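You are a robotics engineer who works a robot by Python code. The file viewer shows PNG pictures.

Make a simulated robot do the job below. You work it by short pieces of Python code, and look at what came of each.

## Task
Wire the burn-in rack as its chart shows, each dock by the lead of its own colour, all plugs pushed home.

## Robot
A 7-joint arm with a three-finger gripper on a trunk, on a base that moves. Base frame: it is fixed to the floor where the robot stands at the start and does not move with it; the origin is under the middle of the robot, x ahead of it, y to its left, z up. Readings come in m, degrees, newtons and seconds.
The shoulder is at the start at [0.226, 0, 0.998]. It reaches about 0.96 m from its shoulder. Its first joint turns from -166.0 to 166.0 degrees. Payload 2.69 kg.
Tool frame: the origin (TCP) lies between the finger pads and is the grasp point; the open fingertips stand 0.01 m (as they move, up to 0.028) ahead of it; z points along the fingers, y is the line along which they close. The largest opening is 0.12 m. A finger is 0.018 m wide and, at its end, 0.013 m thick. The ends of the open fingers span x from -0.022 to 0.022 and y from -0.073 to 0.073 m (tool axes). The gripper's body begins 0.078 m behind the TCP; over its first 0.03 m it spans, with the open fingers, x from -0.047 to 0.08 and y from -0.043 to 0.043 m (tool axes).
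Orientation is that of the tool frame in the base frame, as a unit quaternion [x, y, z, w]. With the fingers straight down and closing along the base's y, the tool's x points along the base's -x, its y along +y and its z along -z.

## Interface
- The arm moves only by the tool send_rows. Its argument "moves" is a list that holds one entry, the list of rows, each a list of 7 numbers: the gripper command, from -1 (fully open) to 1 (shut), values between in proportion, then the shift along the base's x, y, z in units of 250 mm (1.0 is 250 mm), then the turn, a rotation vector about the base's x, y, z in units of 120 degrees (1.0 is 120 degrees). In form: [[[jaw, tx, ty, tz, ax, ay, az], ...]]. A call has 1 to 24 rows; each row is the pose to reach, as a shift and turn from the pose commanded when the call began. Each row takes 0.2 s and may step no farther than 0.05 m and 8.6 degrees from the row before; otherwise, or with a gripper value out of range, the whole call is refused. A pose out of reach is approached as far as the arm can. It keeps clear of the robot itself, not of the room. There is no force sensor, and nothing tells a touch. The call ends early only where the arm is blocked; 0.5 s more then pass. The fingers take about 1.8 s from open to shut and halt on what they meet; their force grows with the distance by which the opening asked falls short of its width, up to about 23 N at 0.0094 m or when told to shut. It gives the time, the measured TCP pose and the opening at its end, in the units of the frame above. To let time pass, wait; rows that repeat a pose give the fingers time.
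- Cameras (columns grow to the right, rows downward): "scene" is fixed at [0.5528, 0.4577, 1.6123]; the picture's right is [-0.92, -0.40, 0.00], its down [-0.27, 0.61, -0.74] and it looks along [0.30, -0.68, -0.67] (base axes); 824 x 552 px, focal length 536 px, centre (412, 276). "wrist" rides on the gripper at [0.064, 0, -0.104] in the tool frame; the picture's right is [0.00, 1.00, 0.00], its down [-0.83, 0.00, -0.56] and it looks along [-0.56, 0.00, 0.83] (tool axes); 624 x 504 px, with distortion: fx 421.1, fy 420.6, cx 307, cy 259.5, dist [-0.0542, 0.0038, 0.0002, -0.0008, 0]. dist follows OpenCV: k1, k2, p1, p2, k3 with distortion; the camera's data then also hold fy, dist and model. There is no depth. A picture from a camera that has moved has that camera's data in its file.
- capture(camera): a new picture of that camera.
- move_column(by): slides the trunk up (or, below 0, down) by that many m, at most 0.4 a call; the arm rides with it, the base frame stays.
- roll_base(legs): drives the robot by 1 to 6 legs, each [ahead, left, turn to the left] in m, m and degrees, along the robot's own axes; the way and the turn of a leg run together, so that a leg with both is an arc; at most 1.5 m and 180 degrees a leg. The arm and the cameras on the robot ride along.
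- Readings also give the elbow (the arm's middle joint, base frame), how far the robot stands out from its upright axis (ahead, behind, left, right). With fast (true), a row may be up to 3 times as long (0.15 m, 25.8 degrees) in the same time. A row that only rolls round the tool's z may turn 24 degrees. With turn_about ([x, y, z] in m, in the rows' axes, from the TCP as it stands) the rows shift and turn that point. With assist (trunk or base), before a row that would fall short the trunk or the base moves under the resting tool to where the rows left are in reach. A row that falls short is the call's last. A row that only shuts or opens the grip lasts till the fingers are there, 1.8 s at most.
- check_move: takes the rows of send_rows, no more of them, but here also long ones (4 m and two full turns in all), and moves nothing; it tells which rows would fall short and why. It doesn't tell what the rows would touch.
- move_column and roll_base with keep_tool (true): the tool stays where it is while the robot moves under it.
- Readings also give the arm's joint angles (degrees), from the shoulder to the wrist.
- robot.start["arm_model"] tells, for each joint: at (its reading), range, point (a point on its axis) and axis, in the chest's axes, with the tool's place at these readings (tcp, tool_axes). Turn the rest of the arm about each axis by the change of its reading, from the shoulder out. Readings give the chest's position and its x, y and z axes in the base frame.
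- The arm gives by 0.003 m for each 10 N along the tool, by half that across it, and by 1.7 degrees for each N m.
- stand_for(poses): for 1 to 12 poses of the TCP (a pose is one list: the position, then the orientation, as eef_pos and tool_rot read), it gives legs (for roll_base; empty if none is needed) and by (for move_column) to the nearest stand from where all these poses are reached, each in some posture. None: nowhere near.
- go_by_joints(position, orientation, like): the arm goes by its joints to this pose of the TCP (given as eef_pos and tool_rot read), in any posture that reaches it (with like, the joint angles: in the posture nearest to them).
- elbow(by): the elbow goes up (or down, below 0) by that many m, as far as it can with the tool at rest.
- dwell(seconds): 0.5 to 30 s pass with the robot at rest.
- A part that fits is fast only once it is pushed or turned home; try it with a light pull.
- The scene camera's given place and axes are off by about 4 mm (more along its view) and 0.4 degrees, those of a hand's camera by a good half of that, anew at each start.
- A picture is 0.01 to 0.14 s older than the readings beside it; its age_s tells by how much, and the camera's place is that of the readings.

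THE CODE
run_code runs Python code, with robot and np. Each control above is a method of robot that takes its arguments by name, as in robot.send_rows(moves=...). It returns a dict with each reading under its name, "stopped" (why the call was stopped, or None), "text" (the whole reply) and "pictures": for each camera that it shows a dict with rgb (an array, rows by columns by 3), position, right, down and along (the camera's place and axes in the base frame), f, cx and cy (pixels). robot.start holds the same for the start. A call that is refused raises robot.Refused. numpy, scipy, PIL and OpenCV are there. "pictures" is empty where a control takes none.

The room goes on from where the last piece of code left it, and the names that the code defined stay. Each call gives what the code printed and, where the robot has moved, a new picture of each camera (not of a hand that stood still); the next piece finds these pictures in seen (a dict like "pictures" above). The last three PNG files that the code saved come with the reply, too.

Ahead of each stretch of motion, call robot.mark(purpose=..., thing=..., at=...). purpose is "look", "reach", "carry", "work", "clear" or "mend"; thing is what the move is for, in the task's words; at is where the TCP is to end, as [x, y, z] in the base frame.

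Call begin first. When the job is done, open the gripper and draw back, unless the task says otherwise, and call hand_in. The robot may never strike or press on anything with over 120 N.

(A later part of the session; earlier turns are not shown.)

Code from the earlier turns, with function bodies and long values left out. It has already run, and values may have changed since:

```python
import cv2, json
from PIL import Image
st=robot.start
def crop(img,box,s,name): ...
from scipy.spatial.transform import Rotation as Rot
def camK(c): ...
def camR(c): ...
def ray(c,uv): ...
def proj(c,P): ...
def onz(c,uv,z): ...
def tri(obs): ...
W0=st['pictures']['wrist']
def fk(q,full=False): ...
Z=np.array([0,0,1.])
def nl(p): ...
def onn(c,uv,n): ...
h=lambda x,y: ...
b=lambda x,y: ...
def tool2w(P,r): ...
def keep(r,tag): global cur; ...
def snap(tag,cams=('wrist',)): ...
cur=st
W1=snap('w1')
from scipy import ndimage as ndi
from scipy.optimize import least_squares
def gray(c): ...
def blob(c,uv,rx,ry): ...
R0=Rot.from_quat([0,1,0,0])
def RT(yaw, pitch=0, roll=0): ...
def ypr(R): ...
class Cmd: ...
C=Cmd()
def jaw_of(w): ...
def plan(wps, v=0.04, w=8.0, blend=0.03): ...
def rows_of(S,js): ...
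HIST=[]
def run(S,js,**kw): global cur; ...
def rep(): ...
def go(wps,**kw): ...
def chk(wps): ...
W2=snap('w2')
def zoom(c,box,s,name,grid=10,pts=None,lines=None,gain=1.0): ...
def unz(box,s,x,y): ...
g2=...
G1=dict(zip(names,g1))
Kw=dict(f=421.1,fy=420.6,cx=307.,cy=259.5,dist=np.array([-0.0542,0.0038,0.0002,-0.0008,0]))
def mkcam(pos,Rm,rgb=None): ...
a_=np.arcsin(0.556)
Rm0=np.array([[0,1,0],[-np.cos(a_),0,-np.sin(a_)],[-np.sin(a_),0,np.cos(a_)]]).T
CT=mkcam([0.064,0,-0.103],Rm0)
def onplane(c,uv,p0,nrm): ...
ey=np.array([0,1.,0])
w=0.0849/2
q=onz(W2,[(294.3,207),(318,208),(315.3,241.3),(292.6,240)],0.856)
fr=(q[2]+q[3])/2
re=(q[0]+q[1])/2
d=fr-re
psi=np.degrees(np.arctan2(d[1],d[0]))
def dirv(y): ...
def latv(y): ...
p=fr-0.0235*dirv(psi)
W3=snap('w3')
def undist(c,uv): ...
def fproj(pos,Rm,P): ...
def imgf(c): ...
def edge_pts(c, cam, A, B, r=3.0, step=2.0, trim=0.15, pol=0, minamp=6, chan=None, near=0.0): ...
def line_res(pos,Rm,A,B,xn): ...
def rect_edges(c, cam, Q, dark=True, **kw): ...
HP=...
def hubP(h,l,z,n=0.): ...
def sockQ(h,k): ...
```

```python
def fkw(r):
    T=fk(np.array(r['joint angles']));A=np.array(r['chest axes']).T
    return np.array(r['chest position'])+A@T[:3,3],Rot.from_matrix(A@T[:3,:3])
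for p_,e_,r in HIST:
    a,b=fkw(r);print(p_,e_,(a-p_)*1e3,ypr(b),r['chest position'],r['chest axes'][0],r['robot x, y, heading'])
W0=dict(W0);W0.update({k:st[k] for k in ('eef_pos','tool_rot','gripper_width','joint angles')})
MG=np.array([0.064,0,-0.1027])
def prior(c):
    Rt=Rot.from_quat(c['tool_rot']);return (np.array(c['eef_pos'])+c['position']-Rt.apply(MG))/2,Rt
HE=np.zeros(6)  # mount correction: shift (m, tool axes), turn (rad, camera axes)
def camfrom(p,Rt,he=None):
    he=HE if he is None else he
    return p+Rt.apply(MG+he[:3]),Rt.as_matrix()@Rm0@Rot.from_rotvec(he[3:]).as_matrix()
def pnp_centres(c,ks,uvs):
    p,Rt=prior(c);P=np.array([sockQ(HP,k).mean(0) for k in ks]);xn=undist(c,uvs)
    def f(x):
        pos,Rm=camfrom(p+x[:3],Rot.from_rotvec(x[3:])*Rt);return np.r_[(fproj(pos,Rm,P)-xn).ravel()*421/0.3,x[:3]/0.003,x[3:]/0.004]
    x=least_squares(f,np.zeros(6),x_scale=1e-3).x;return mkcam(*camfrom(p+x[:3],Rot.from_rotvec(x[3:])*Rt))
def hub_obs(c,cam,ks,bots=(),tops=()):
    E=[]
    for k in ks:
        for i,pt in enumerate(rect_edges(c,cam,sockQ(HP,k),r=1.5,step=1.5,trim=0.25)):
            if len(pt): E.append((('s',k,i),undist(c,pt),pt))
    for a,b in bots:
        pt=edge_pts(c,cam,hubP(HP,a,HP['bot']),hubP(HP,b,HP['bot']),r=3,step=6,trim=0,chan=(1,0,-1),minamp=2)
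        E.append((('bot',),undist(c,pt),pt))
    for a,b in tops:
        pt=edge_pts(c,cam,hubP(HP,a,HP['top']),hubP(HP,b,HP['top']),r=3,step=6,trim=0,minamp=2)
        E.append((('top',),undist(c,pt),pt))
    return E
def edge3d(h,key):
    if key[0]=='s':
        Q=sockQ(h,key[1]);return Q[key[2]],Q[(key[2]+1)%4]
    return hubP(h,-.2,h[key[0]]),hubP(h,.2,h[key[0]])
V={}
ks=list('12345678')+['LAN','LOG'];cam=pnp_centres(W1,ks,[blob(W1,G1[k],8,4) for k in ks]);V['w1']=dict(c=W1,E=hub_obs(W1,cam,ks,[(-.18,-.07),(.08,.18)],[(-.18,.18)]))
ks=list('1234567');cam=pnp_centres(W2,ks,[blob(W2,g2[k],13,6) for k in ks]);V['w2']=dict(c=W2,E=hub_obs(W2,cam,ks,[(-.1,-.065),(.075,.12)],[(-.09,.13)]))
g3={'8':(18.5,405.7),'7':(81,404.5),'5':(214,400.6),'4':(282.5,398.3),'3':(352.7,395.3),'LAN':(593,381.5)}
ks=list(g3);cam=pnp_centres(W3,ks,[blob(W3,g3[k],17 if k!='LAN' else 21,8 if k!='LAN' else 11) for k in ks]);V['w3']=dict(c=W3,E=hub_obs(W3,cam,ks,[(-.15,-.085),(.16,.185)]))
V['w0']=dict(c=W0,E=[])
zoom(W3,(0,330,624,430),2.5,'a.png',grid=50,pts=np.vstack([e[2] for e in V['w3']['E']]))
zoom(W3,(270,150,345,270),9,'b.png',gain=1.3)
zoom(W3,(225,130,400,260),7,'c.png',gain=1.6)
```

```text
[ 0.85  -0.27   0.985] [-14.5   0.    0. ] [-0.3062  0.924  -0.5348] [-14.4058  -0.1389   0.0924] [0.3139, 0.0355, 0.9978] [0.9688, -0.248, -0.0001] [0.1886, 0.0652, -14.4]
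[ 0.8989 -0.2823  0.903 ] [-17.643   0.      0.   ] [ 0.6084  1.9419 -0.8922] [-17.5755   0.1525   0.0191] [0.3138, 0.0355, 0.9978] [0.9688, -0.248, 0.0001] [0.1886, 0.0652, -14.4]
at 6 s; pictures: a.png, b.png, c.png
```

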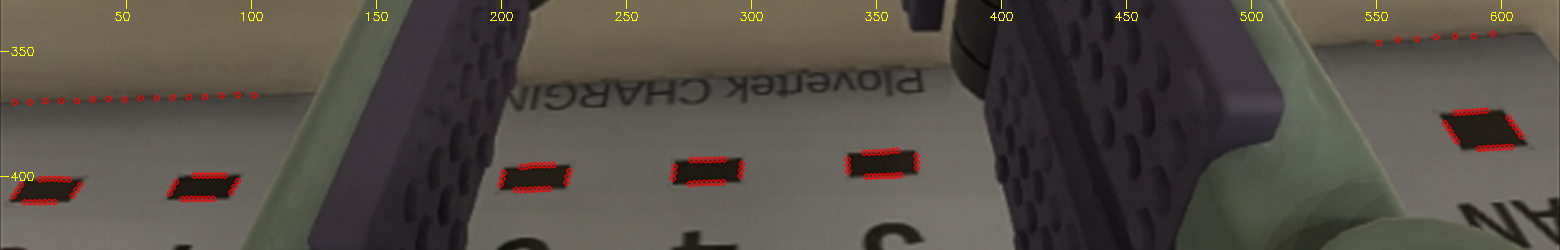

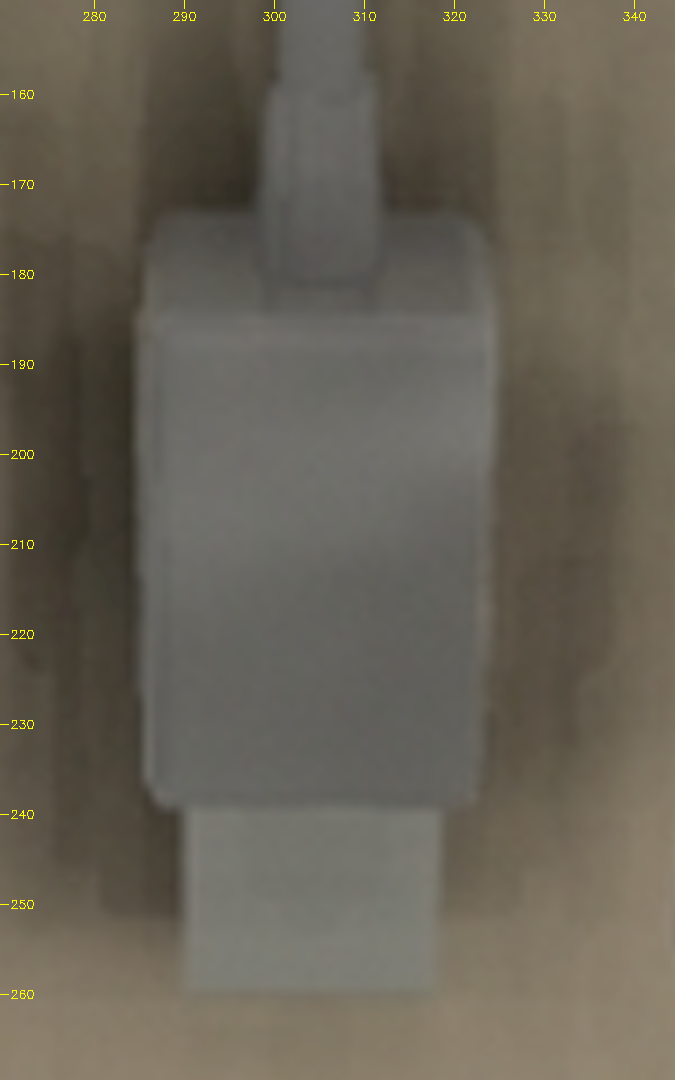

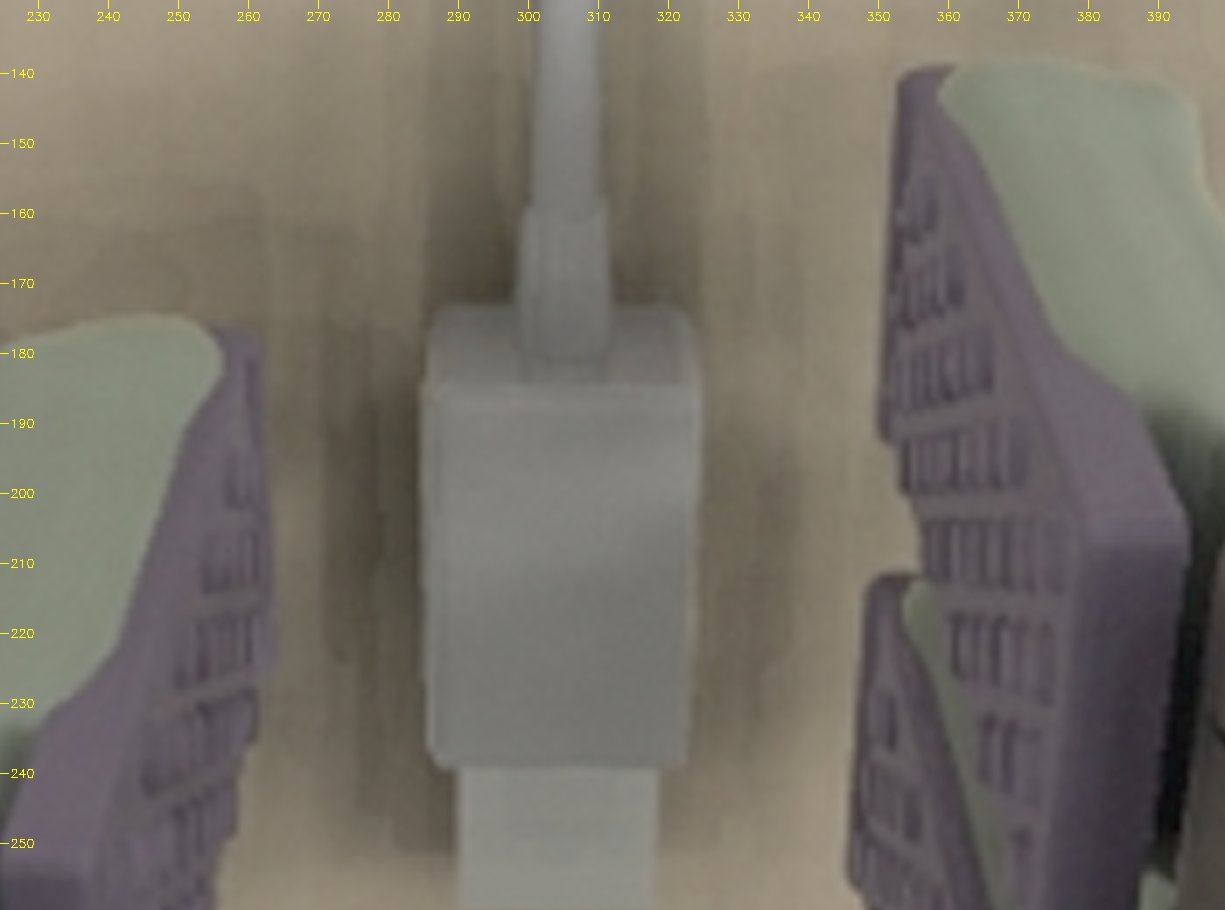

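```python
zoom(W1,(480,150,540,300),6,'a.png',gain=1.6)
zoom(W1,(80,190,140,270),8,'b.png',gain=1.6)
TIE={'whA':{'w0':(285,266),'w1':(353,107)},'whC':{'w0':(250,286),'w1':(316,149)},'puC':{'w0':(381,319),'w1':(483,158)},'grA':{'w0':(162,258),'w1':(203,133)},
 'gy1f':{'w0':(176,429.3),'w1':(264.3,366.6),'w2':(304,240.6),'w3':(304.5,239.2)},'gy1t':{'w1':(264.2,371.9),'w2':(302.5,254.7),'w3':(304,259.8)}}
TIPS={'w2':[(0.022,1,(443.3,146.3)),(0.004,1,(434.3,200)),(-0.004,1,(430.3,219.5)),(-0.022,1,(422.3,265)),(0.009,-1,(175.3,183.5)),(-0.009,-1,(183.7,232.5))],
 'w3':[(0.022,1,(352.7,139.7)),(0.004,1,(350,193)),(-0.004,1,(348.3,211.7)),(-0.022,1,(345.7,256.5)),(0.009,-1,(261.7,176)),(-0.009,-1,(264,225.5))]}
```

```text
at 6 s; pictures: a.png, b.png
```

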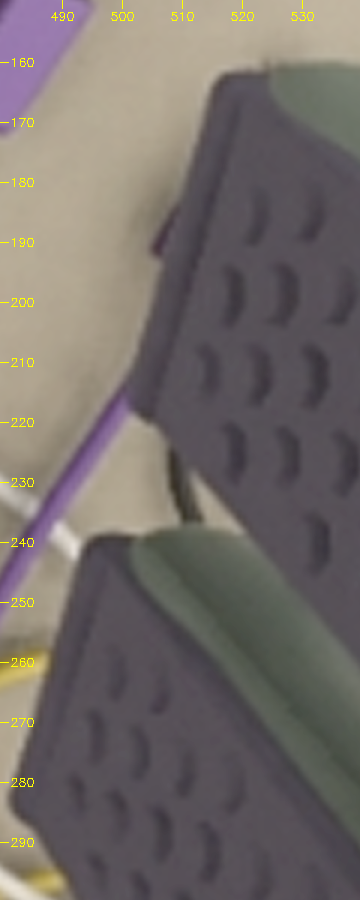

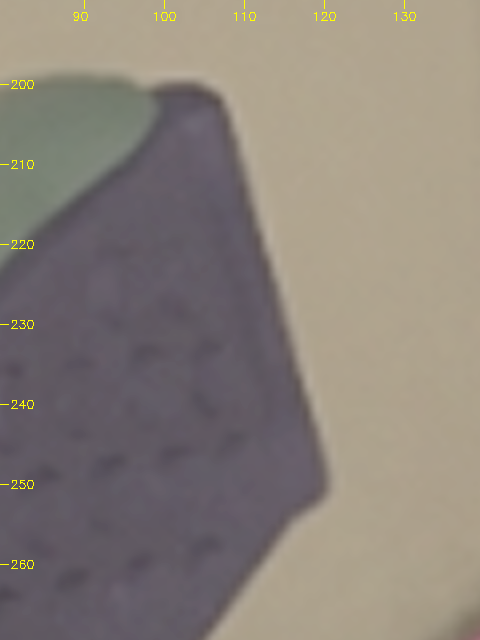

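```python
TIPS['w1']=[(0.022,1,(515.5,161.5)),(0.004,1,(500.3,218)),(-0.004,1,(494,238.8)),(-0.022,1,(480.8,285)),(0.009,-1,(107.3,200)),(-0.009,-1,(120.8,251.5))]
def fuse(c,r=None):
    p,Rt=prior(c)
    if r is not None:
        a,b=fkw(r);p=(2*p+a-FKOFF)/3
    return p,Rt
FKOFF=np.array([0.001,0.0004,-0.0002])
V['w2']['r']=HIST[0][2];V['w3']['r']=HIST[1][2]
def BA(hk=('x','y','z','yaw','pitch','lan','aw','ah','rw','rh','bot','top','log','logz'),verbose=True):
    global HE,TIPZ
    vs=list(V);tk=list(TIE);tp=list(TIPS)
    for v in vs: V[v]['p0'],V[v]['R0']=fuse(V[v]['c'],V[v].get('r'))
    t0=[tri([(V[v]['c'],uv) for v,uv in TIE[k].items()])[0] for k in tk]
    txn={k:{v:undist(Kw,uv)[0] for v,uv in TIE[k].items()} for k in tk}
    tpn={v:undist(Kw,[t[2] for t in TIPS[v]]) for v in tp}
    x0=np.r_[[HP[k] for k in hk],HE,np.zeros(6*len(vs)),np.ravel(t0),[0.02]*len(tp),0]
    def unpack(x):
        h=dict(HP);h.update(zip(hk,x));i=len(hk);he=x[i:i+6];i+=6;dv=x[i:i+6*len(vs)].reshape(-1,6);i+=6*len(vs);T=x[i:i+3*len(tk)].reshape(-1,3);i+=3*len(tk)
        return h,he,dv,T,x[i:-1],x[-1]
    def f(x,show=False):
        h,he,dv,T,tz,dy=unpack(x);R=[he[:3]/0.002,he[3:]/0.004,[dy/0.0005]];cams={}
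        for v,d in zip(vs,dv):
            cams[v]=camfrom(V[v]['p0']+d[:3],Rot.from_rotvec(d[3:])*V[v]['R0'],he);R+=[d[:3]/(0.0004 if v!='w0' else 0.0006),d[3:]/0.0008]
            rr=[line_res(*cams[v],*edge3d(h,e[0]),e[1])/(0.12*np.sqrt(len(e[1])) if e[0][0]=='s' else 0.2*np.sqrt(len(e[1]))) for e in V[v]['E'] if len(e[1])]
            R+=rr
            if show and rr: print(v,'rms',np.sqrt((np.concatenate(rr)**2).sum()/len(rr)),'d',d[:3]*1e3,np.degrees(d[3:]))
        for k,P in zip(tk,T):
            for v,xn in txn[k].items(): R.append((fproj(*cams[v],P[None])[0]-xn)*421/0.7)
        ct=camfrom(np.zeros(3),Rot.identity(),he)
        for v,z in zip(tp,tz):
            w=V[v]['c']['gripper_width']/2+dy;P=np.array([[t[0],t[1]*w,z] for t in TIPS[v]]);e=(fproj(*ct,P)-tpn[v])*421;R.append(e.ravel()/1.0)
            if v=='w1': R.append([(z-0.010)/0.0005])
            if show: print('tips',v,z,np.round(e.ravel(),1))
        return np.concatenate(R)
    s=least_squares(f,x0,x_scale='jac',loss='soft_l1',f_scale=2.0)
    h,he,dv,T,tz,dy=unpack(s.x);HP.update(h);HE=he.copy();TIPZ=dict(zip(tp,tz))
    for v,d in zip(vs,dv):
        V[v]['p']=V[v]['p0']+d[:3];V[v]['R']=Rot.from_rotvec(d[3:])*V[v]['R0'];V[v]['cam']=mkcam(*camfrom(V[v]['p'],V[v]['R']),V[v]['c']['rgb'])
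    if verbose:
        f(s.x,True);sd=np.sqrt(np.diag(np.linalg.pinv(s.jac.T@s.jac)))
        print({k:(round(h[k],5),round(e,5)) for k,e in zip(hk,sd)});print('HE',he[:3]*1e3,np.degrees(he[3:]),'sd',sd[len(hk):len(hk)+3]*1e3,np.degrees(sd[len(hk)+3:len(hk)+6]),'dy',dy);print(dict(zip(tk,T)))
BA()
```

```text
w1 rms 1.165946133283747 d [0.1243 0.339  0.0688] [-0.0003 -0.0119  0.0574]
w2 rms 1.7011143081540394 d [ 0.2464  0.1978 -0.0751] [ 0.0581 -0.0053 -0.0286]
w3 rms 1.1845258929950295 d [-0.3596 -0.4851 -0.0038] [-0.0448  0.0099  0.0082]
tips w2 0.022273968369930452 [ 0.8  0.  -0.  -0.6 -0.   1.2 -0.3 -0.8 -0.2  0.3 -0.1 -0.4]
tips w3 0.027507088700361376 [ 0.3  0.1 -0.4 -1.1 -0.1  1.2 -0.4 -0.6  0.2  1.6  0.5 -0.5]
tips w1 0.010053595438752512 [ 0.5  0.2 -0.1 -0.6 -0.2  0.8 -0.2 -0.4 -0.5  0.5  0.1 -0.6]
{'x': (np.float64(0.99145), np.float64(0.00062)), 'y': (np.float64(-0.34013), np.float64(0.00046)), 'z': (np.float64(0.87411), np.float64(0.00082)), 'yaw': (np.float64(-13.46307), np.float64(0.09322)), 'pitch': (np.float64(0.03402), np.float64(6e-05)), 'lan': (np.float64(0.16817), np.float64(0.00031)), 'aw': (np.float64(0.01322), np.float64(4e-05)), 'ah': (np.float64(0.00564), np.float64(4e-05)), 'rw': (np.float64(0.01298), np.float64(8e-05)), 'rh': (np.float64(0.00893), np.float64(9e-05)), 'bot': (np.float64(-0.02443), np.float64(0.0001)), 'top': (np.float64(0.03031), np.float64(0.00017)), 'log': (np.float64(0.33045), np.float64(0.00058)), 'logz': (np.float64(1e-05), np.float64(0.00018))}
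HE [ 0.0994 -0.1441 -0.8848] [-0.031   0.2179 -0.286 ] sd [0.2899 0.1573 0.6193] [0.0926 0.0533 0.0713] dy -0.00011676091599047303
{'whA': array([ 0.6589, -0.1352,  0.8514]), 'whC': array([ 0.6866, -0.1721,  0.8483]), 'puC': array([ 0.7262, -0.0342,  0.8535]), 'grA': array([ 0.6497, -0.2579,  0.8516]), 'gy1f': array([ 0.9209, -0.2889,  0.8593]), 'gy1t': array([ 0.932 , -0.2927,  0.8571])}
at 6 s; pictures: none, as the robot has not moved
```

```python
cam=V['w3']['cam']
q=onz(cam,[(304.6,185.3),(304.4,239.2)],0.8598);print(q,np.linalg.norm(q[1]-q[0]))
s=onz(cam,[(285,187),(324.3,187),(286,235),(323,235)],0.859);print(np.linalg.norm(s[0]-s[1]),np.linalg.norm(s[2]-s[3]))
d=(s[2]+s[3]-s[0]-s[1]);psi=np.degrees(np.arctan2(d[1],d[0]));print(psi,ypr(V['w3']['R']))
tgt=q[1]-0.0237*dirv(psi);tgt[2]=0.8785
off=V['w3']['p']-C.p;print(tgt,off)
p=tgt-off
j=jaw_of(0.03)
S,js=plan([(p,psi,j)],v=0.012)
S=np.vstack([S,S[-1],S[-1]]);js=js+[j,1.0]
run(S,js);rep()
W4=snap('w4');zoom(W4,(225,110,400,300),6,'a.png',gain=1.6)
```

```text
[[ 0.8983 -0.2819  0.8598]
 [ 0.9207 -0.289   0.8598]] 0.023538018645781197
0.014792123626943798 0.014935600269654369
-17.587711683508793 [-17.5973   0.1173  -0.0281]
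[ 0.8981 -0.2819  0.8785] [-0.0007  0.0011 -0.0009]
t 7.2 cmd [ 0.8988 -0.2829  0.8794] [-17.5877   0.       0.    ] err mm [ 0.3  2.  -0.7] deg [-0.02  0.13 -0.1 ] w 0.015 q [-26.5, 99.9, 83.6, 84.6, 80.8, 97.1, 124.1] chest z 0.9978
at 7 s; pictures: scene, wrist, a.png
```

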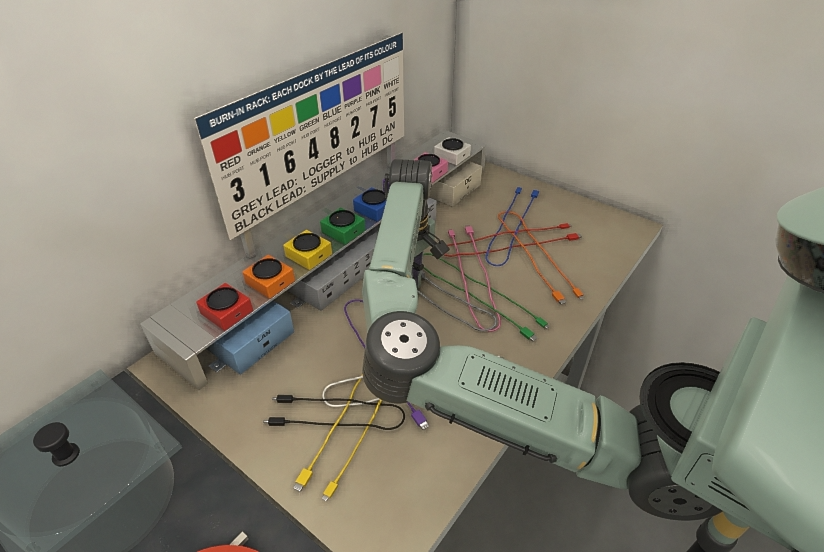

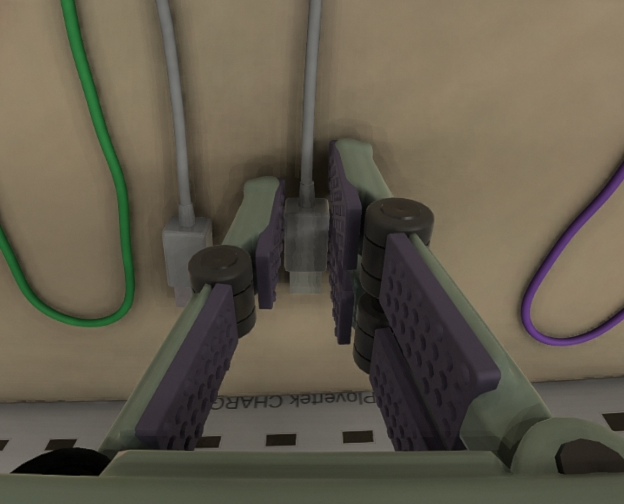

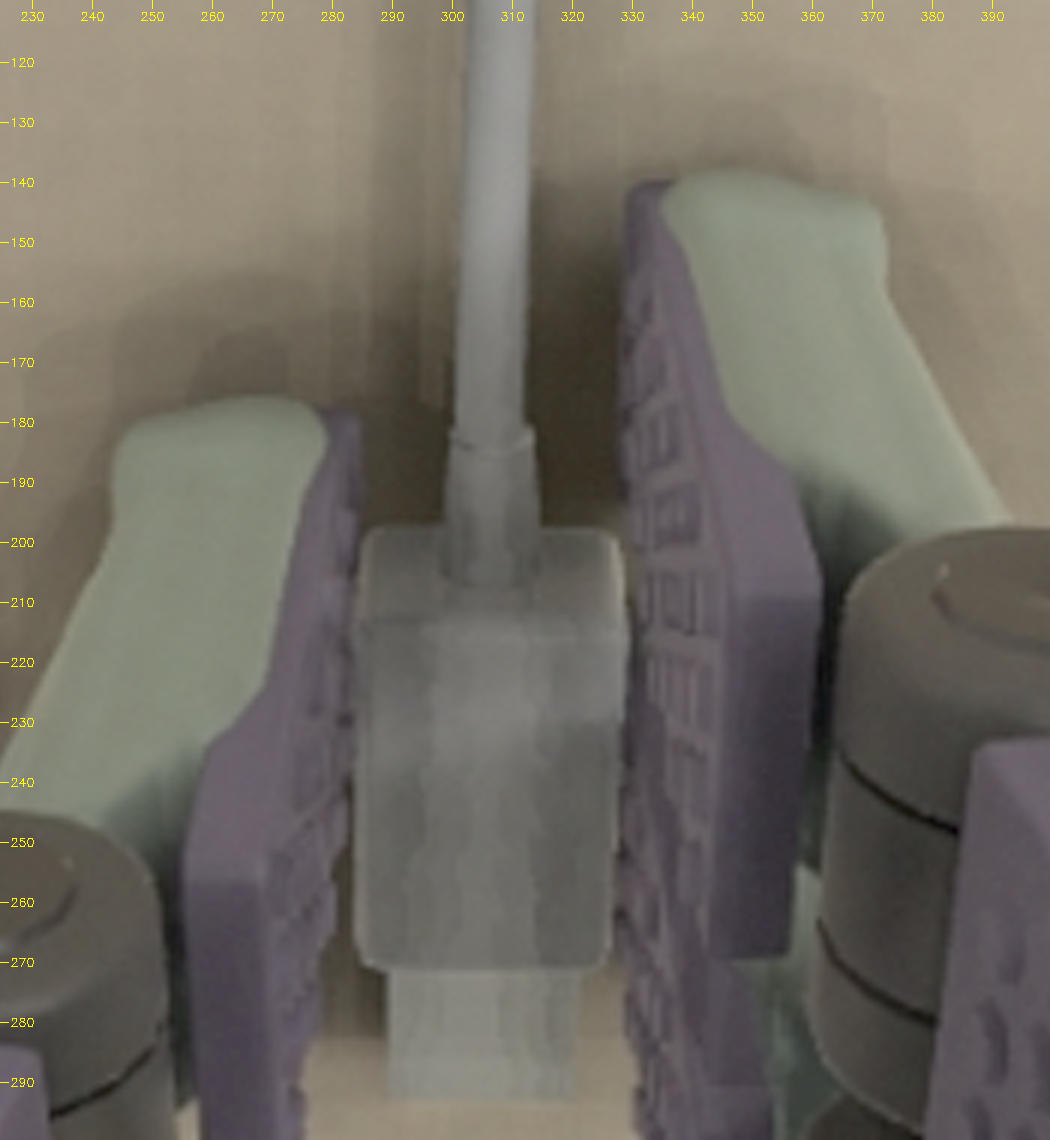

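```python
DIM={'R':dict(L=0.0238,W=0.015,H=0.011,sl=0.012,sw=0.0117,sh=0.008),
     'A':dict(L=0.024,W=0.016,H=0.008,sl=0.011,sw=0.012,sh=0.0045),
     'C':dict(L=0.022,W=0.012,H=0.0065,sl=0.007,sw=0.0083,sh=0.0025),
     'D':dict(L=0.024,W=0.011,H=0.011,sl=0.010,sw=0.0055,sh=0.0055)}
def PR(e): return Rot.from_euler('ZYX',[e[0],-e[1],e[2]],degrees=True)
def plug_edges(d):
    L_,W,H,sl,sw,sh=[d[k] for k in ('L','W','H','sl','sw','sh')];w=W/2;h=H/2;a=sw/2;b=sh/2;k=0.0003
    return {'front':([0-k*.3,-w,h-k*.3],[0-k*.3,w,h-k*.3]),'reartop':([-L_,-w,h],[-L_,w,h]),'rearbotL':([-L_+k*.3,w*.35,-h+k*.3],[-L_+k*.3,w,-h+k*.3]),'rearbotR':([-L_+k*.3,-w,-h+k*.3],[-L_+k*.3,-w*.35,-h+k*.3]),
      'left':([-L_,w,h-2*k],[0,w,h-2*k]),'right':([-L_,-w,h-2*k],[0,-w,h-2*k]),'sleft':([0.002,a,b],[sl,a,b]),'sright':([0.002,-a,b],[sl,-a,b]),'tip':([sl,-a,b],[sl,a,b])}
def plug_lines(cam,pose,d):
    R=PR(pose[3:]);return [proj(cam,pose[:3]+R.apply(np.array(e))) for e in plug_edges(d).values()]
def plug_meas(c,cam,pose,d,r=2.0,skip=(),chan=None):
    R=PR(pose[3:]);out={}
    for k,e in plug_edges(d).items():
        if k in skip: continue
        A,B=pose[:3]+R.apply(np.array(e));pt=edge_pts(c,cam,A,B,r=r,step=1.5,trim=0.15,minamp=2.0,near=r*1.2,chan=chan if k[0]!='s' and k!='tip' else None)
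        if len(pt)>1: out[k]=(pt,undist(c,pt))
    return out
def plug_res(cam,pose,d,M,sig=0.2):
    R=PR(pose[3:]);E=plug_edges(d);Rm=camR(cam);out=[]
    for k,(pt,xn) in M.items():
        A,B=pose[:3]+R.apply(np.array(E[k]));out.append(line_res(cam['position'],Rm,A,B,xn)/(sig*(2.5 if k=='reartop' else 1)*np.sqrt(len(xn)/2)))
    return np.concatenate(out)
def visible_socks(c,cam):
    ks=[];im=c['rgb'].astype(float)
    for k in list('12345678')+['LAN','LOG']:
        Q=sockQ(HP,k);m=Q.mean(0);u=proj(cam,m+(Q-m)*[1,1,1]*0.4);ring=np.vstack([Q,(Q+np.roll(Q,1,0))/2]);dd=ring-m
        ro=proj(cam,ring+0.0022*(np.sign(np.round(dd@latv(HP['yaw']),5))[:,None]*latv(HP['yaw'])+np.sign(np.round(dd[:,2],5))[:,None]*Z))
        if ro.min()<1 or ro[:,0].max()>622 or ro[:,1].max()>448: continue
        a=im[np.int32(u[:,1]+.5),np.int32(u[:,0]+.5)].mean(1);b=im[np.int32(ro[:,1]+.5),np.int32(ro[:,0]+.5)];bm=b.mean(1)
        if a.max()<0.62*bm.min() and bm.min()>0.72*np.median(bm) and np.ptp(b[:,1]-b[:,0])<9: ks.append(k)
    return ks
def locate(c,r,ks=None,bots=(),tops=(),name=None,verbose=True):
    p0,Rt=fuse(c,r);x=np.zeros(6);mk=lambda x:camfrom(p0+x[:3],Rot.from_rotvec(x[3:])*Rt);E=[];kk=[]
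    for it,rad in enumerate((3,2,1.5)):
        cam=mkcam(*mk(x));kk=ks if ks is not None else visible_socks(c,cam);E=[]
        for k in kk:
            for i,pt in enumerate(rect_edges(c,cam,sockQ(HP,k),r=rad,step=1.5,trim=0.25)):
                if len(pt): E.append((('s',k,i),undist(c,pt),pt))
        E+=hub_obs(c,cam,[],bots,tops);E=[e for e in E if len(e[1])]
        def f(x):
            cm=mk(x);return np.concatenate([x[:3]/0.0006,x[3:]/0.001]+[line_res(*cm,*edge3d(HP,e[0]),e[1])/((0.13 if e[0][0]=='s' else 0.25)*np.sqrt(len(e[1]))) for e in E])
        s=least_squares(f,x,x_scale=1e-3,loss='soft_l1');x=s.x
    v=dict(c=c,r=r,E=E,p=p0+x[:3],R=Rot.from_rotvec(x[3:])*Rt,cam=mkcam(*mk(x),c['rgb']),ks=kk)
    if verbose: print('locate',kk,'d mm',np.round(x[:3]*1e3,2),'deg',np.round(np.degrees(x[3:]),2),'rms',round(np.sqrt((s.fun[6:]**2).sum()/max(1,len(E))),2))
    if name: V[name]=v
    return v
v4=locate(W4,cur,ks=['3','4','7'],bots=[(-.15,-.085),(.15,.175)],name='w4')
pose=np.r_[0.9209,-0.2889,0.8545,-17.6,0,0];d=dict(DIM['R']);pose4=pose+[0.0005,0.0005,0,-1,0,0]
for it in range(3):
    Ms={v:plug_meas(V[v]['c'],V[v]['cam'],pose if v!='w4' else pose4,d,r=2.5 if it==0 else 1.5) for v in ('w2','w3','w4')}
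    dk=list(d)
    def f(x):
        dd=dict(zip(dk,x[:6]));a=np.r_[x[6:10],0,0];b=np.r_[x[10:12],x[8],x[12],0,0]
        return np.concatenate([plug_res(V[v]['cam'],a if v!='w4' else b,dd,Ms[v]) for v in Ms]+[[(dd['sh']-0.008)/0.0003,(dd['W']-0.015)/0.0002]])
    s=least_squares(f,np.r_[list(d.values()),pose[:4],pose4[[0,1,3]]],x_scale='jac',loss='soft_l1');x=s.x
    d=dict(zip(dk,x[:6]));pose=np.r_[x[6:10],0,0];pose4=np.r_[x[10:12],x[8],x[12],0,0]
print(x[:6]*1e3,pose,pose4,'table',pose[2]-d['H']/2,np.sqrt(np.diag(np.linalg.inv(s.jac.T@s.jac)))[:9]*1e3)
ims=[zoom(V[v]['c'],(275,y,335,y+120),7,None,lines=plug_lines(V[v]['cam'],pose if v!='w4' else pose4,d),gain=1.3) for v,y in (('w2',170),('w3',160),('w4',185))]
Image.fromarray(np.hstack(ims)).save('a.png')
```

```text
locate ['3', '4', '7'] d mm [0.35 0.39 0.33] deg [-0.06 -0.01  0.01] rms 1.6
[23.8253 15.1105 11.5412 11.1812 11.6616  7.9691] [  0.9207  -0.2891   0.8541 -17.9758   0.       0.    ] [  0.921   -0.289    0.8541 -18.1727   0.       0.    ] table 0.8482955572823422 [0.1843 0.102  0.229  0.1747 0.0916 0.2993 0.4986 0.1571 0.8735]
at 7 s; pictures: a.png
```

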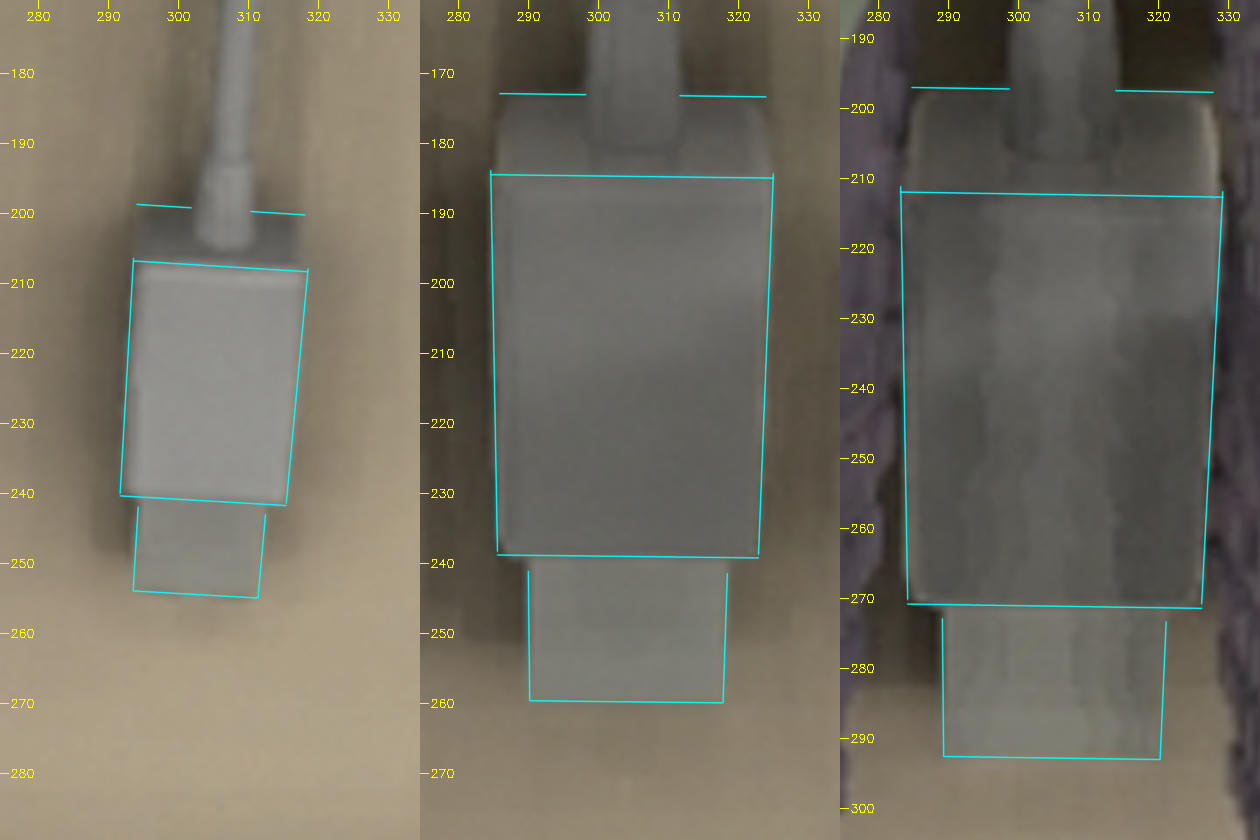

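```python
ZT=0.8492
DIM['R']=dict(L=0.0237,W=0.015,H=0.0116,sl=0.0111,sw=0.0116,sh=0.0078)
def fit_plug(c,cam,pose,typ,sig,iters=(3,2,1.5),skip=(),chan=None,mean=None):
    # sig: prior widths of x,y,z (m) and yaw,pitch,roll (deg) about mean
    d=DIM[typ];x=np.array(pose,float);mean=x.copy() if mean is None else np.array(mean,float);sig=np.array(sig,float)
    for rad in iters:
        M=plug_meas(c,cam,x,d,r=rad,skip=skip,chan=chan)
        s=least_squares(lambda y:np.r_[(y-mean)/sig,plug_res(cam,y,d,M)],x,x_scale=[1e-3]*3+[1]*3,loss='soft_l1');x=s.x
    return x,np.sqrt((s.fun[6:]**2).sum()/max(1,2*len(M)))
def in_tool(pose,v):
    return v['R'].inv().apply(pose[:3]-v['p']),v['R'].inv()*PR(pose[3:])
def to_world(G,p,R):
    e=(R*G[1]).as_euler('ZYX',degrees=True);return np.r_[p+R.apply(G[0]),e[0],-e[1],e[2]]
def tool_for(pose,G,near=None):
    R=PR(pose[3:])*G[1].inv();e=ypr(R);near=C.e[0] if near is None else near
    e[0]=(e[0]-near+180)%360-180+near
    return pose[:3]-R.apply(G[0]),e
def sock(k):
    if k in DOCK: return DOCK[k].copy()
    if k=='DC': return np.r_[hubP(HP,-HP['lan'],0),HP['yaw'],0,0]
    return np.r_[sockQ(HP,k).mean(0),HP['yaw'],0,0]
DOCK={}
def at_sock(k,gap,typ,dl=0,dz=0):
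    # plug pose with its tip gap metres in front of the face (negative: inside)
    s=sock(k);s[:3]+=-(gap+DIM[typ]['sl'])*dirv(s[3])+dl*latv(s[3])+dz*Z;return s
def rel(pose,k,typ):
    s=sock(k);tip=pose[:3]+PR(pose[3:]).apply([DIM[typ]['sl'],0,0]);d=tip-s[:3]
    return np.r_[-d@dirv(s[3])*1e3,d@latv(s[3])*1e3,d[2]*1e3,(pose[3]-s[3]+180)%360-180,pose[4],pose[5]]
pose4[2]=ZT+0.0058
p4,e=fit_plug(W4,v4['cam'],pose4,'R',[.002,.002,.0003,3,.3,.3]);print(p4,e)
G=in_tool(p4,v4);print(G[0]*1e3,ypr(G[1]*R0*Rot.identity()))
OFF=np.array([-0.0003,0.0011,-0.0006])
pa,ea=tool_for(at_sock('LAN',0.028,'R',dz=0.004),G);pb,eb=tool_for(at_sock('LAN',0.020,'R'),G);pc,ec=tool_for(at_sock('LAN',0.006,'R'),G)
ea[1:]=0;eb[1:]=0;ec[1:]=0
print(pc,ec)
robot.mark(purpose='carry',thing='grey lead, first plug to hub LAN',at=[float(x) for x in pc])
go([(C.p+[0.004,0.004,0.026],C.e,1,0.02),(pa-OFF,ea,1,0.035),(pb-OFF,eb,1,0.012),(pc-OFF,ec,1,0.008)])
W5=snap('w5');v5=locate(W5,cur,name='w5')
p5=to_world(G,v5['p'],v5['R']);print(rel(p5,'LAN','R'))
zoom(W5,(245,170,370,340),7,'a.png',gain=1.4,lines=plug_lines(v5['cam'],p5,DIM['R'])+[(proj(v5['cam'],sockQ(HP,'LAN')[[0,1,2,3,0]]),(255,0,0))])
```

```text
[  0.9205  -0.2888   0.8549 -18.1712   0.047   -0.1201] 1.4314634609526895
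[-22.9672  -0.1976  24.4576] [-179.4197    0.1135 -179.9746]
[ 0.9916 -0.1673  0.8985] [-12.8827   0.       0.    ]
t 9.3 cmd [ 0.9919 -0.1684  0.8991] [-12.8827   0.       0.    ] err mm [ 0.5  0.4 -1.7] deg [-0.22  0.2   0.25] w 0.015 q [-34.1, 100.7, 83.3, 72.2, 82.0, 99.6, 139.4] chest z 0.9978
locate ['2', 'LAN'] d mm [-1.05  0.57 -0.33] deg [-0.01  0.03  0.07] rms 3.37
[ 5.8855 -0.1826 -0.5946 -0.1494  0.0594  0.2611]
at 9 s; pictures: scene, wrist, a.png
```

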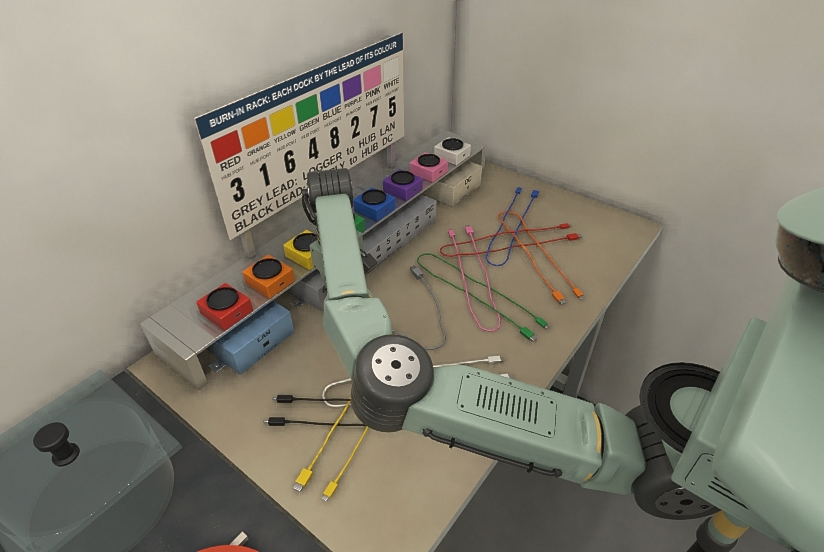

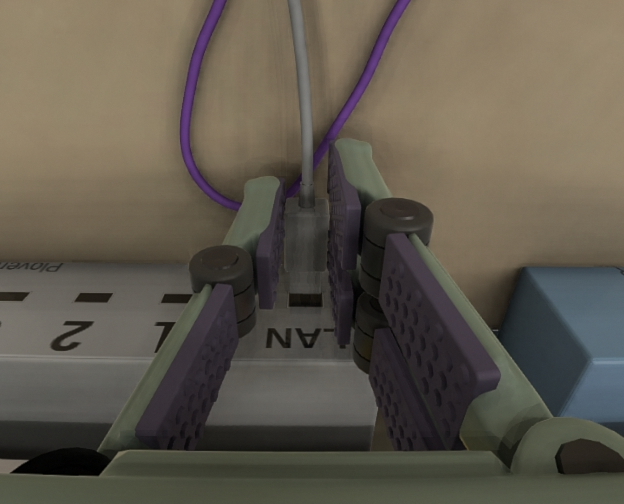

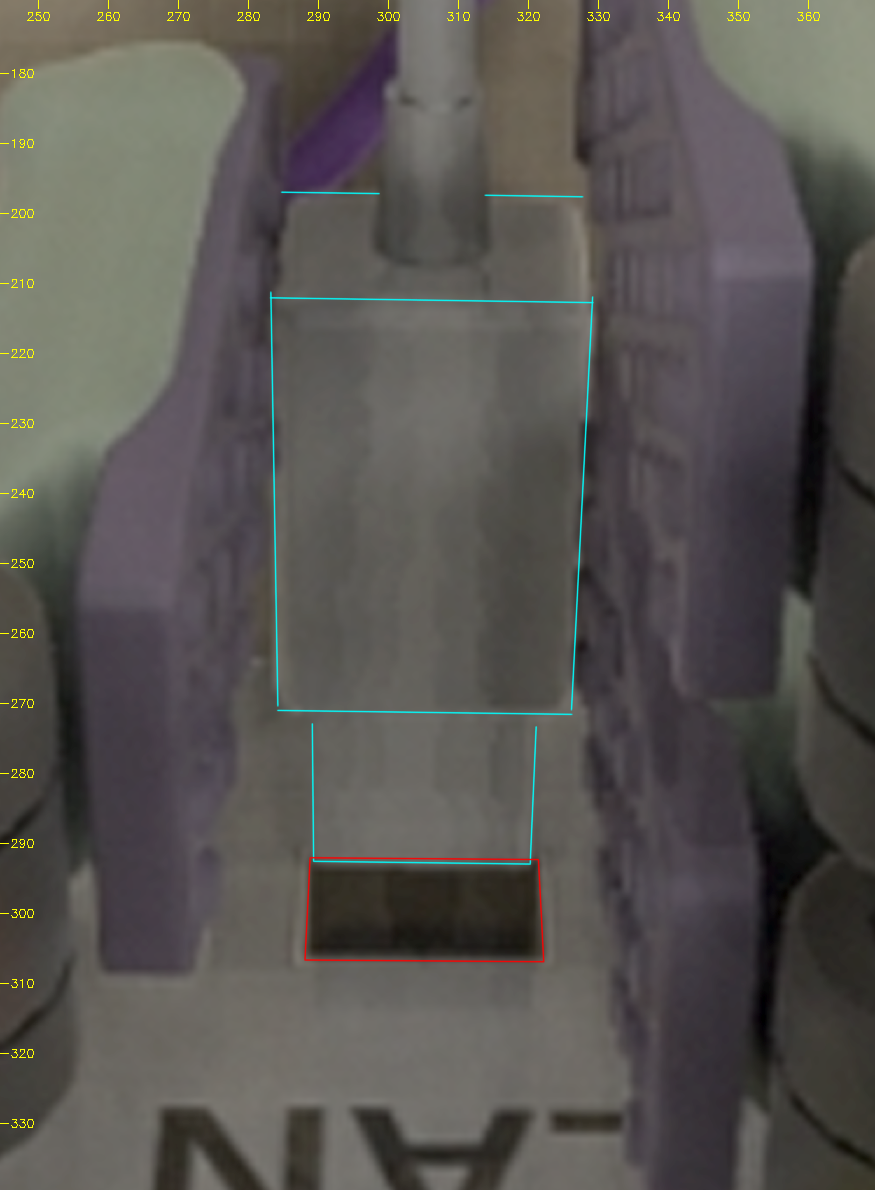

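```python
def showv(v,name='a.png',box=(0,230,624,450),s=2.4,pose=None,typ=None):
    cam=v['cam'];ls=[proj(cam,sockQ(HP,k)[[0,1,2,3,0]]) for k in list('12345678')+['LAN','LOG']]+[proj(cam,np.array([hubP(HP,l,HP[z]) for l in np.linspace(-.195,.195,40)])) for z in ('bot','top')]
    ls=[l for l in ls if np.abs(l).max()<3000]
    zoom(v['c'],box,s,name,grid=50,lines=ls,pts=np.vstack([e[2] for e in v['E']]) if v['E'] else None,gain=1.3)
v5=locate(W5,cur,ks=['2','LAN'],bots=[(0.075,0.11)],tops=[(0.06,0.10),(0.148,0.185)],name='w5')
v5['E']=[e for e in v5['E'] if e[0]!=('s','LAN',0)]
BA()
showv(V['w5'],'a.png');showv(V['w4'],'b.png',(0,350,624,470))
```

```text
locate ['2', 'LAN'] d mm [-1.06  0.54 -0.58] deg [-0.05  0.    0.09] rms 4.04
w1 rms 1.2706671190184053 d [0.1062 0.4191 0.1192] [ 0.0099 -0.013   0.0565]
w2 rms 1.7414986542685085 d [ 0.2874 -0.0164  0.0133] [ 0.0633  0.0025 -0.0353]
w3 rms 1.188432860721661 d [-0.2752 -0.82   -0.0302] [-0.033   0.0065  0.0077]
w4 rms 1.7484951615165736 d [0.4411 0.0543 0.3061] [-0.0462 -0.0128  0.0146]
w5 rms 3.2558609558610483 d [-0.6051  0.1977 -0.4523] [ 0.0169  0.0117 -0.0212]
tips w2 0.02227652586163003 [ 0.7 -0.  -0.  -0.7 -0.   1.1 -0.2 -0.9 -0.2  0.5 -0.1 -0.3]
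tips w3 0.027516035784804018 [ 0.2  0.1 -0.4 -1.1 -0.1  1.2 -0.3 -0.6  0.1  1.7  0.5 -0.5]
tips w1 0.010051472863038648 [ 0.5  0.  -0.1 -0.7 -0.2  0.7 -0.1 -0.4 -0.5  0.7  0.1 -0.5]
{'x': (np.float64(0.99158), np.float64(0.00046)), 'y': (np.float64(-0.34061), np.float64(0.00033)), 'z': (np.float64(0.87402), np.float64(0.00072)), 'yaw': (np.float64(-13.51176), np.float64(0.08176)), 'pitch': (np.float64(0.03405), np.float64(5e-05)), 'lan': (np.float64(0.16828), np.float64(0.00025)), 'aw': (np.float64(0.01322), np.float64(3e-05)), 'ah': (np.float64(0.00565), np.float64(3e-05)), 'rw': (np.float64(0.01292), np.float64(6e-05)), 'rh': (np.float64(0.00887), np.float64(8e-05)), 'bot': (np.float64(-0.02445), np.float64(8e-05)), 'top': (np.float64(0.03082), np.float64(0.0001)), 'log': (np.float64(0.33065), np.float64(0.00046)), 'logz': (np.float64(0.0), np.float64(0.00018))}
HE [ 0.1443 -0.0149 -0.8727] [-0.0451  0.1657 -0.2482] sd [0.2727 0.1396 0.6155] [0.078  0.045  0.0625] dy -0.00011251554210250549
{'whA': array([ 0.6589, -0.1352,  0.8515]), 'whC': array([ 0.6866, -0.1722,  0.8484]), 'puC': array([ 0.7263, -0.0343,  0.8537]), 'grA': array([ 0.6496, -0.2579,  0.8517]), 'gy1f': array([ 0.921 , -0.2893,  0.8593]), 'gy1t': array([ 0.9321, -0.2931,  0.857 ])}
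at 9 s; pictures: a.png, b.png
```

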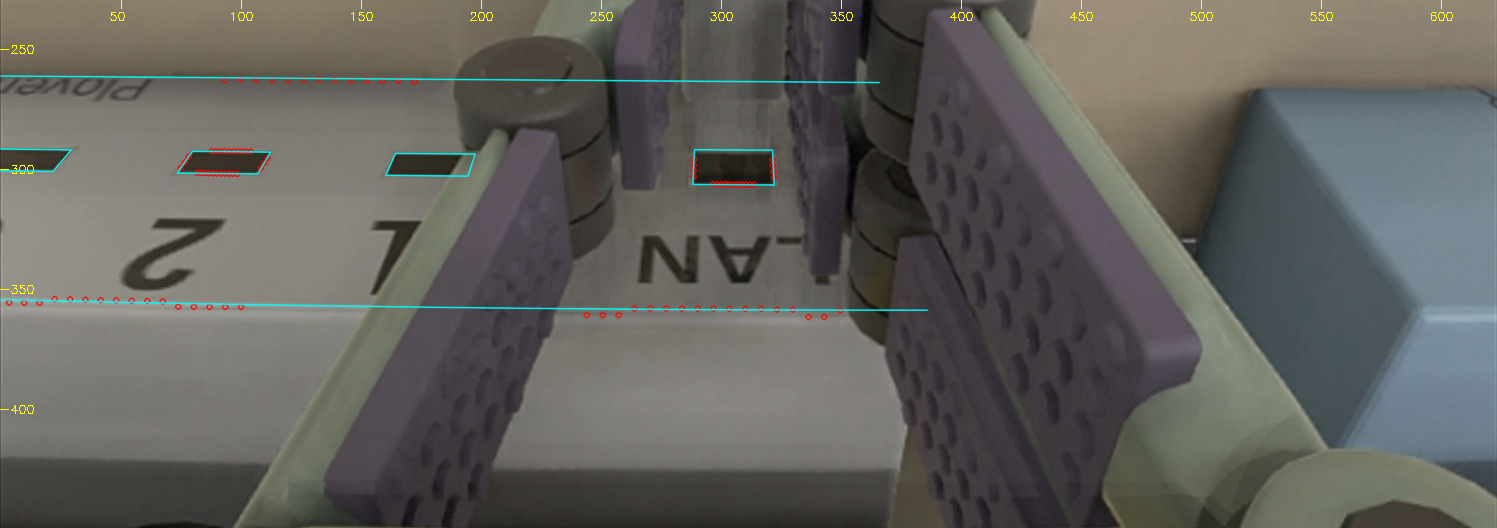

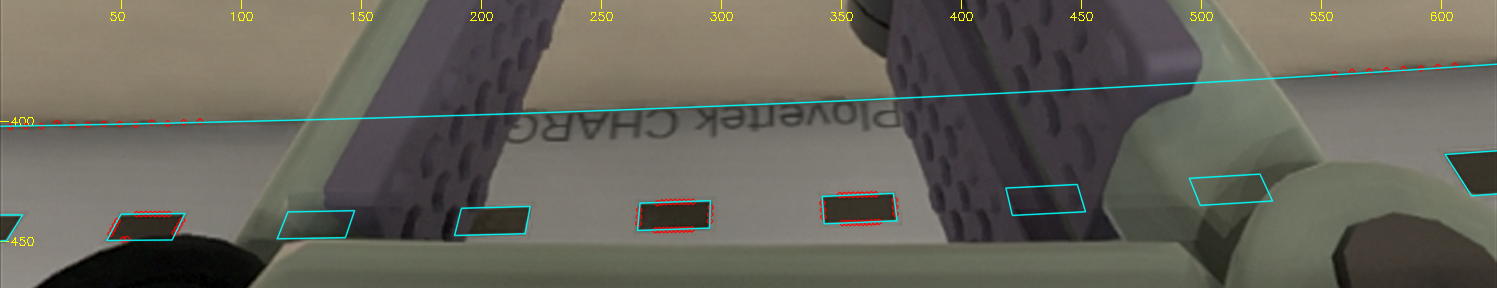

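```python
for v in V.values(): v['E']=[e for e in v['E'] if e[0][0]!='top']
HK=('x','y','z','yaw','pitch','lan','aw','ah','rw','rh','bot','log','logz')
BA(HK)
for e in V['w5']['E']: print(e[0],np.round(line_res(V['w5']['cam']['position'],camR(V['w5']['cam']),*edge3d(HP,e[0]),e[1]).mean(),2))
ZT=0.8486
for H in (0.0116,):
    pose4[2]=ZT+0.006
    p4,e=fit_plug(W4,V['w4']['cam'],pose4,'R',[.002,.002,.0005,3,.3,.3]);print(p4,e)
    G=in_tool(p4,V['w4'])
    print(rel(to_world(G,V['w5']['p'],V['w5']['R']),'LAN','R'))
print(V['w5']['p']-C.p)
```

```text
w1 rms 0.8256941113238632 d [0.1038 0.3835 0.1459] [ 0.0071 -0.0237  0.059 ]
w2 rms 0.972798516035354 d [ 0.3328 -0.047  -0.0634] [ 0.0575 -0.0042 -0.0396]
w3 rms 1.1892100828397028 d [-0.297  -0.8288 -0.0568] [-0.0361  0.0089  0.0103]
w4 rms 1.754861725571749 d [0.4263 0.0487 0.261 ] [-0.0517 -0.0106  0.0155]
w5 rms 1.5572355692188828 d [-0.6312  0.2654 -0.3119] [ 0.0336  0.0277 -0.0265]
tips w2 0.022290919703261743 [ 0.7 -0.1 -0.1 -0.7 -0.   1.1 -0.2 -0.9 -0.2  0.5 -0.1 -0.3]
tips w3 0.027542884537622065 [ 0.2  0.1 -0.4 -1.1 -0.1  1.2 -0.3 -0.6  0.1  1.7  0.5 -0.5]
tips w1 0.010053571380997358 [ 0.5  0.  -0.1 -0.8 -0.2  0.7 -0.1 -0.5 -0.5  0.8  0.1 -0.4]
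{'x': (np.float64(0.99157), np.float64(0.00046)), 'y': (np.float64(-0.34064), np.float64(0.00033)), 'z': (np.float64(0.87391), np.float64(0.00071)), 'yaw': (np.float64(-13.53787), np.float64(0.08209)), 'pitch': (np.float64(0.03405), np.float64(5e-05)), 'lan': (np.float64(0.16836), np.float64(0.00025)), 'aw': (np.float64(0.01322), np.float64(3e-05)), 'ah': (np.float64(0.00565), np.float64(3e-05)), 'rw': (np.float64(0.01294), np.float64(6e-05)), 'rh': (np.float64(0.00891), np.float64(8e-05)), 'bot': (np.float64(-0.02446), np.float64(8e-05)), 'log': (np.float64(0.33076), np.float64(0.00047)), 'logz': (np.float64(1e-05), np.float64(0.00018))}
HE [ 0.1022 -0.0469 -0.9007] [-0.0206  0.1759 -0.2309] sd [0.2731 0.1402 0.6156] [0.0782 0.0453 0.0629] dy -0.00010856203940057484
{'whA': array([ 0.6589, -0.1352,  0.8513]), 'whC': array([ 0.6866, -0.1721,  0.8481]), 'puC': array([ 0.7264, -0.0342,  0.8535]), 'grA': array([ 0.6496, -0.258 ,  0.8514]), 'gy1f': array([ 0.9211, -0.2893,  0.859 ]), 'gy1t': array([ 0.9322, -0.2931,  0.8569])}
('s', '2', 0) -0.12
('s', '2', 1) 0.04
('s', '2', 2) -0.01
('s', '2', 3) -0.01
('s', 'LAN', 1) 0.04
('s', 'LAN', 2) 0.07
('s', 'LAN', 3) 0.07
('bot',) 0.74
[  0.9206  -0.2892   0.8547 -18.2441   0.0806  -0.1212] 1.4081820737655135
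[ 5.836  -0.1786 -0.4674 -0.241   0.0863  0.301 ]
[ 0.0002  0.0006 -0.0012]
at 9 s; pictures: none, as the robot has not moved
```

```python
robot.mark(purpose='work',thing='grey plug into hub LAN',at=[float(x) for x in C.p+0.0175*dirv(HP['yaw'])])
n_=dirv(HP['yaw']);l_=latv(HP['yaw'])
go([(C.p+0.0048*n_+0.0002*l_+0.0005*Z,C.e+[0.2,0,0],1,0.004)])
W6=snap('w6');v6=locate(W6,cur,ks=['2'],bots=[(0.075,0.11)],name='w6')
p6=to_world(G,v6['p'],v6['R']);print(rel(p6,'LAN','R'),v6['p']-C.p)
def showins(v,pose,k,typ,name='a.png',Q=None):
    Q=sockQ(HP,k)[[0,1,2,3,0]] if Q is None else Q
    a=zoom(v['c'],(265,180,350,330),7,None,gain=1.4,lines=plug_lines(v['cam'],pose,DIM[typ])+[(proj(v['cam'],Q),(255,0,0))])
    b=zoom(v['c'],(265,180,350,330),7,None,gain=1.4);Image.fromarray(np.hstack([a,b])).save(name)
showins(v6,p6,'LAN','R')
```

```text
t 10.2 cmd [ 0.9966 -0.1693  0.8996] [-12.6827   0.       0.    ] err mm [-0.5  0.4  0.3] deg [0.05 0.09 0.24] w 0.015 q [-33.5, 100.8, 83.5, 71.0, 82.1, 99.7, 139.5] chest z 0.9978
locate ['2'] d mm [-0.05  0.45  0.21] deg [-0.    0.02  0.01] rms 1.51
[ 1.8518  0.3563  1.1598  0.2622 -0.0135  0.2541] [-0.0006  0.0008 -0.    ]
at 10 s; pictures: scene, wrist, a.png
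```

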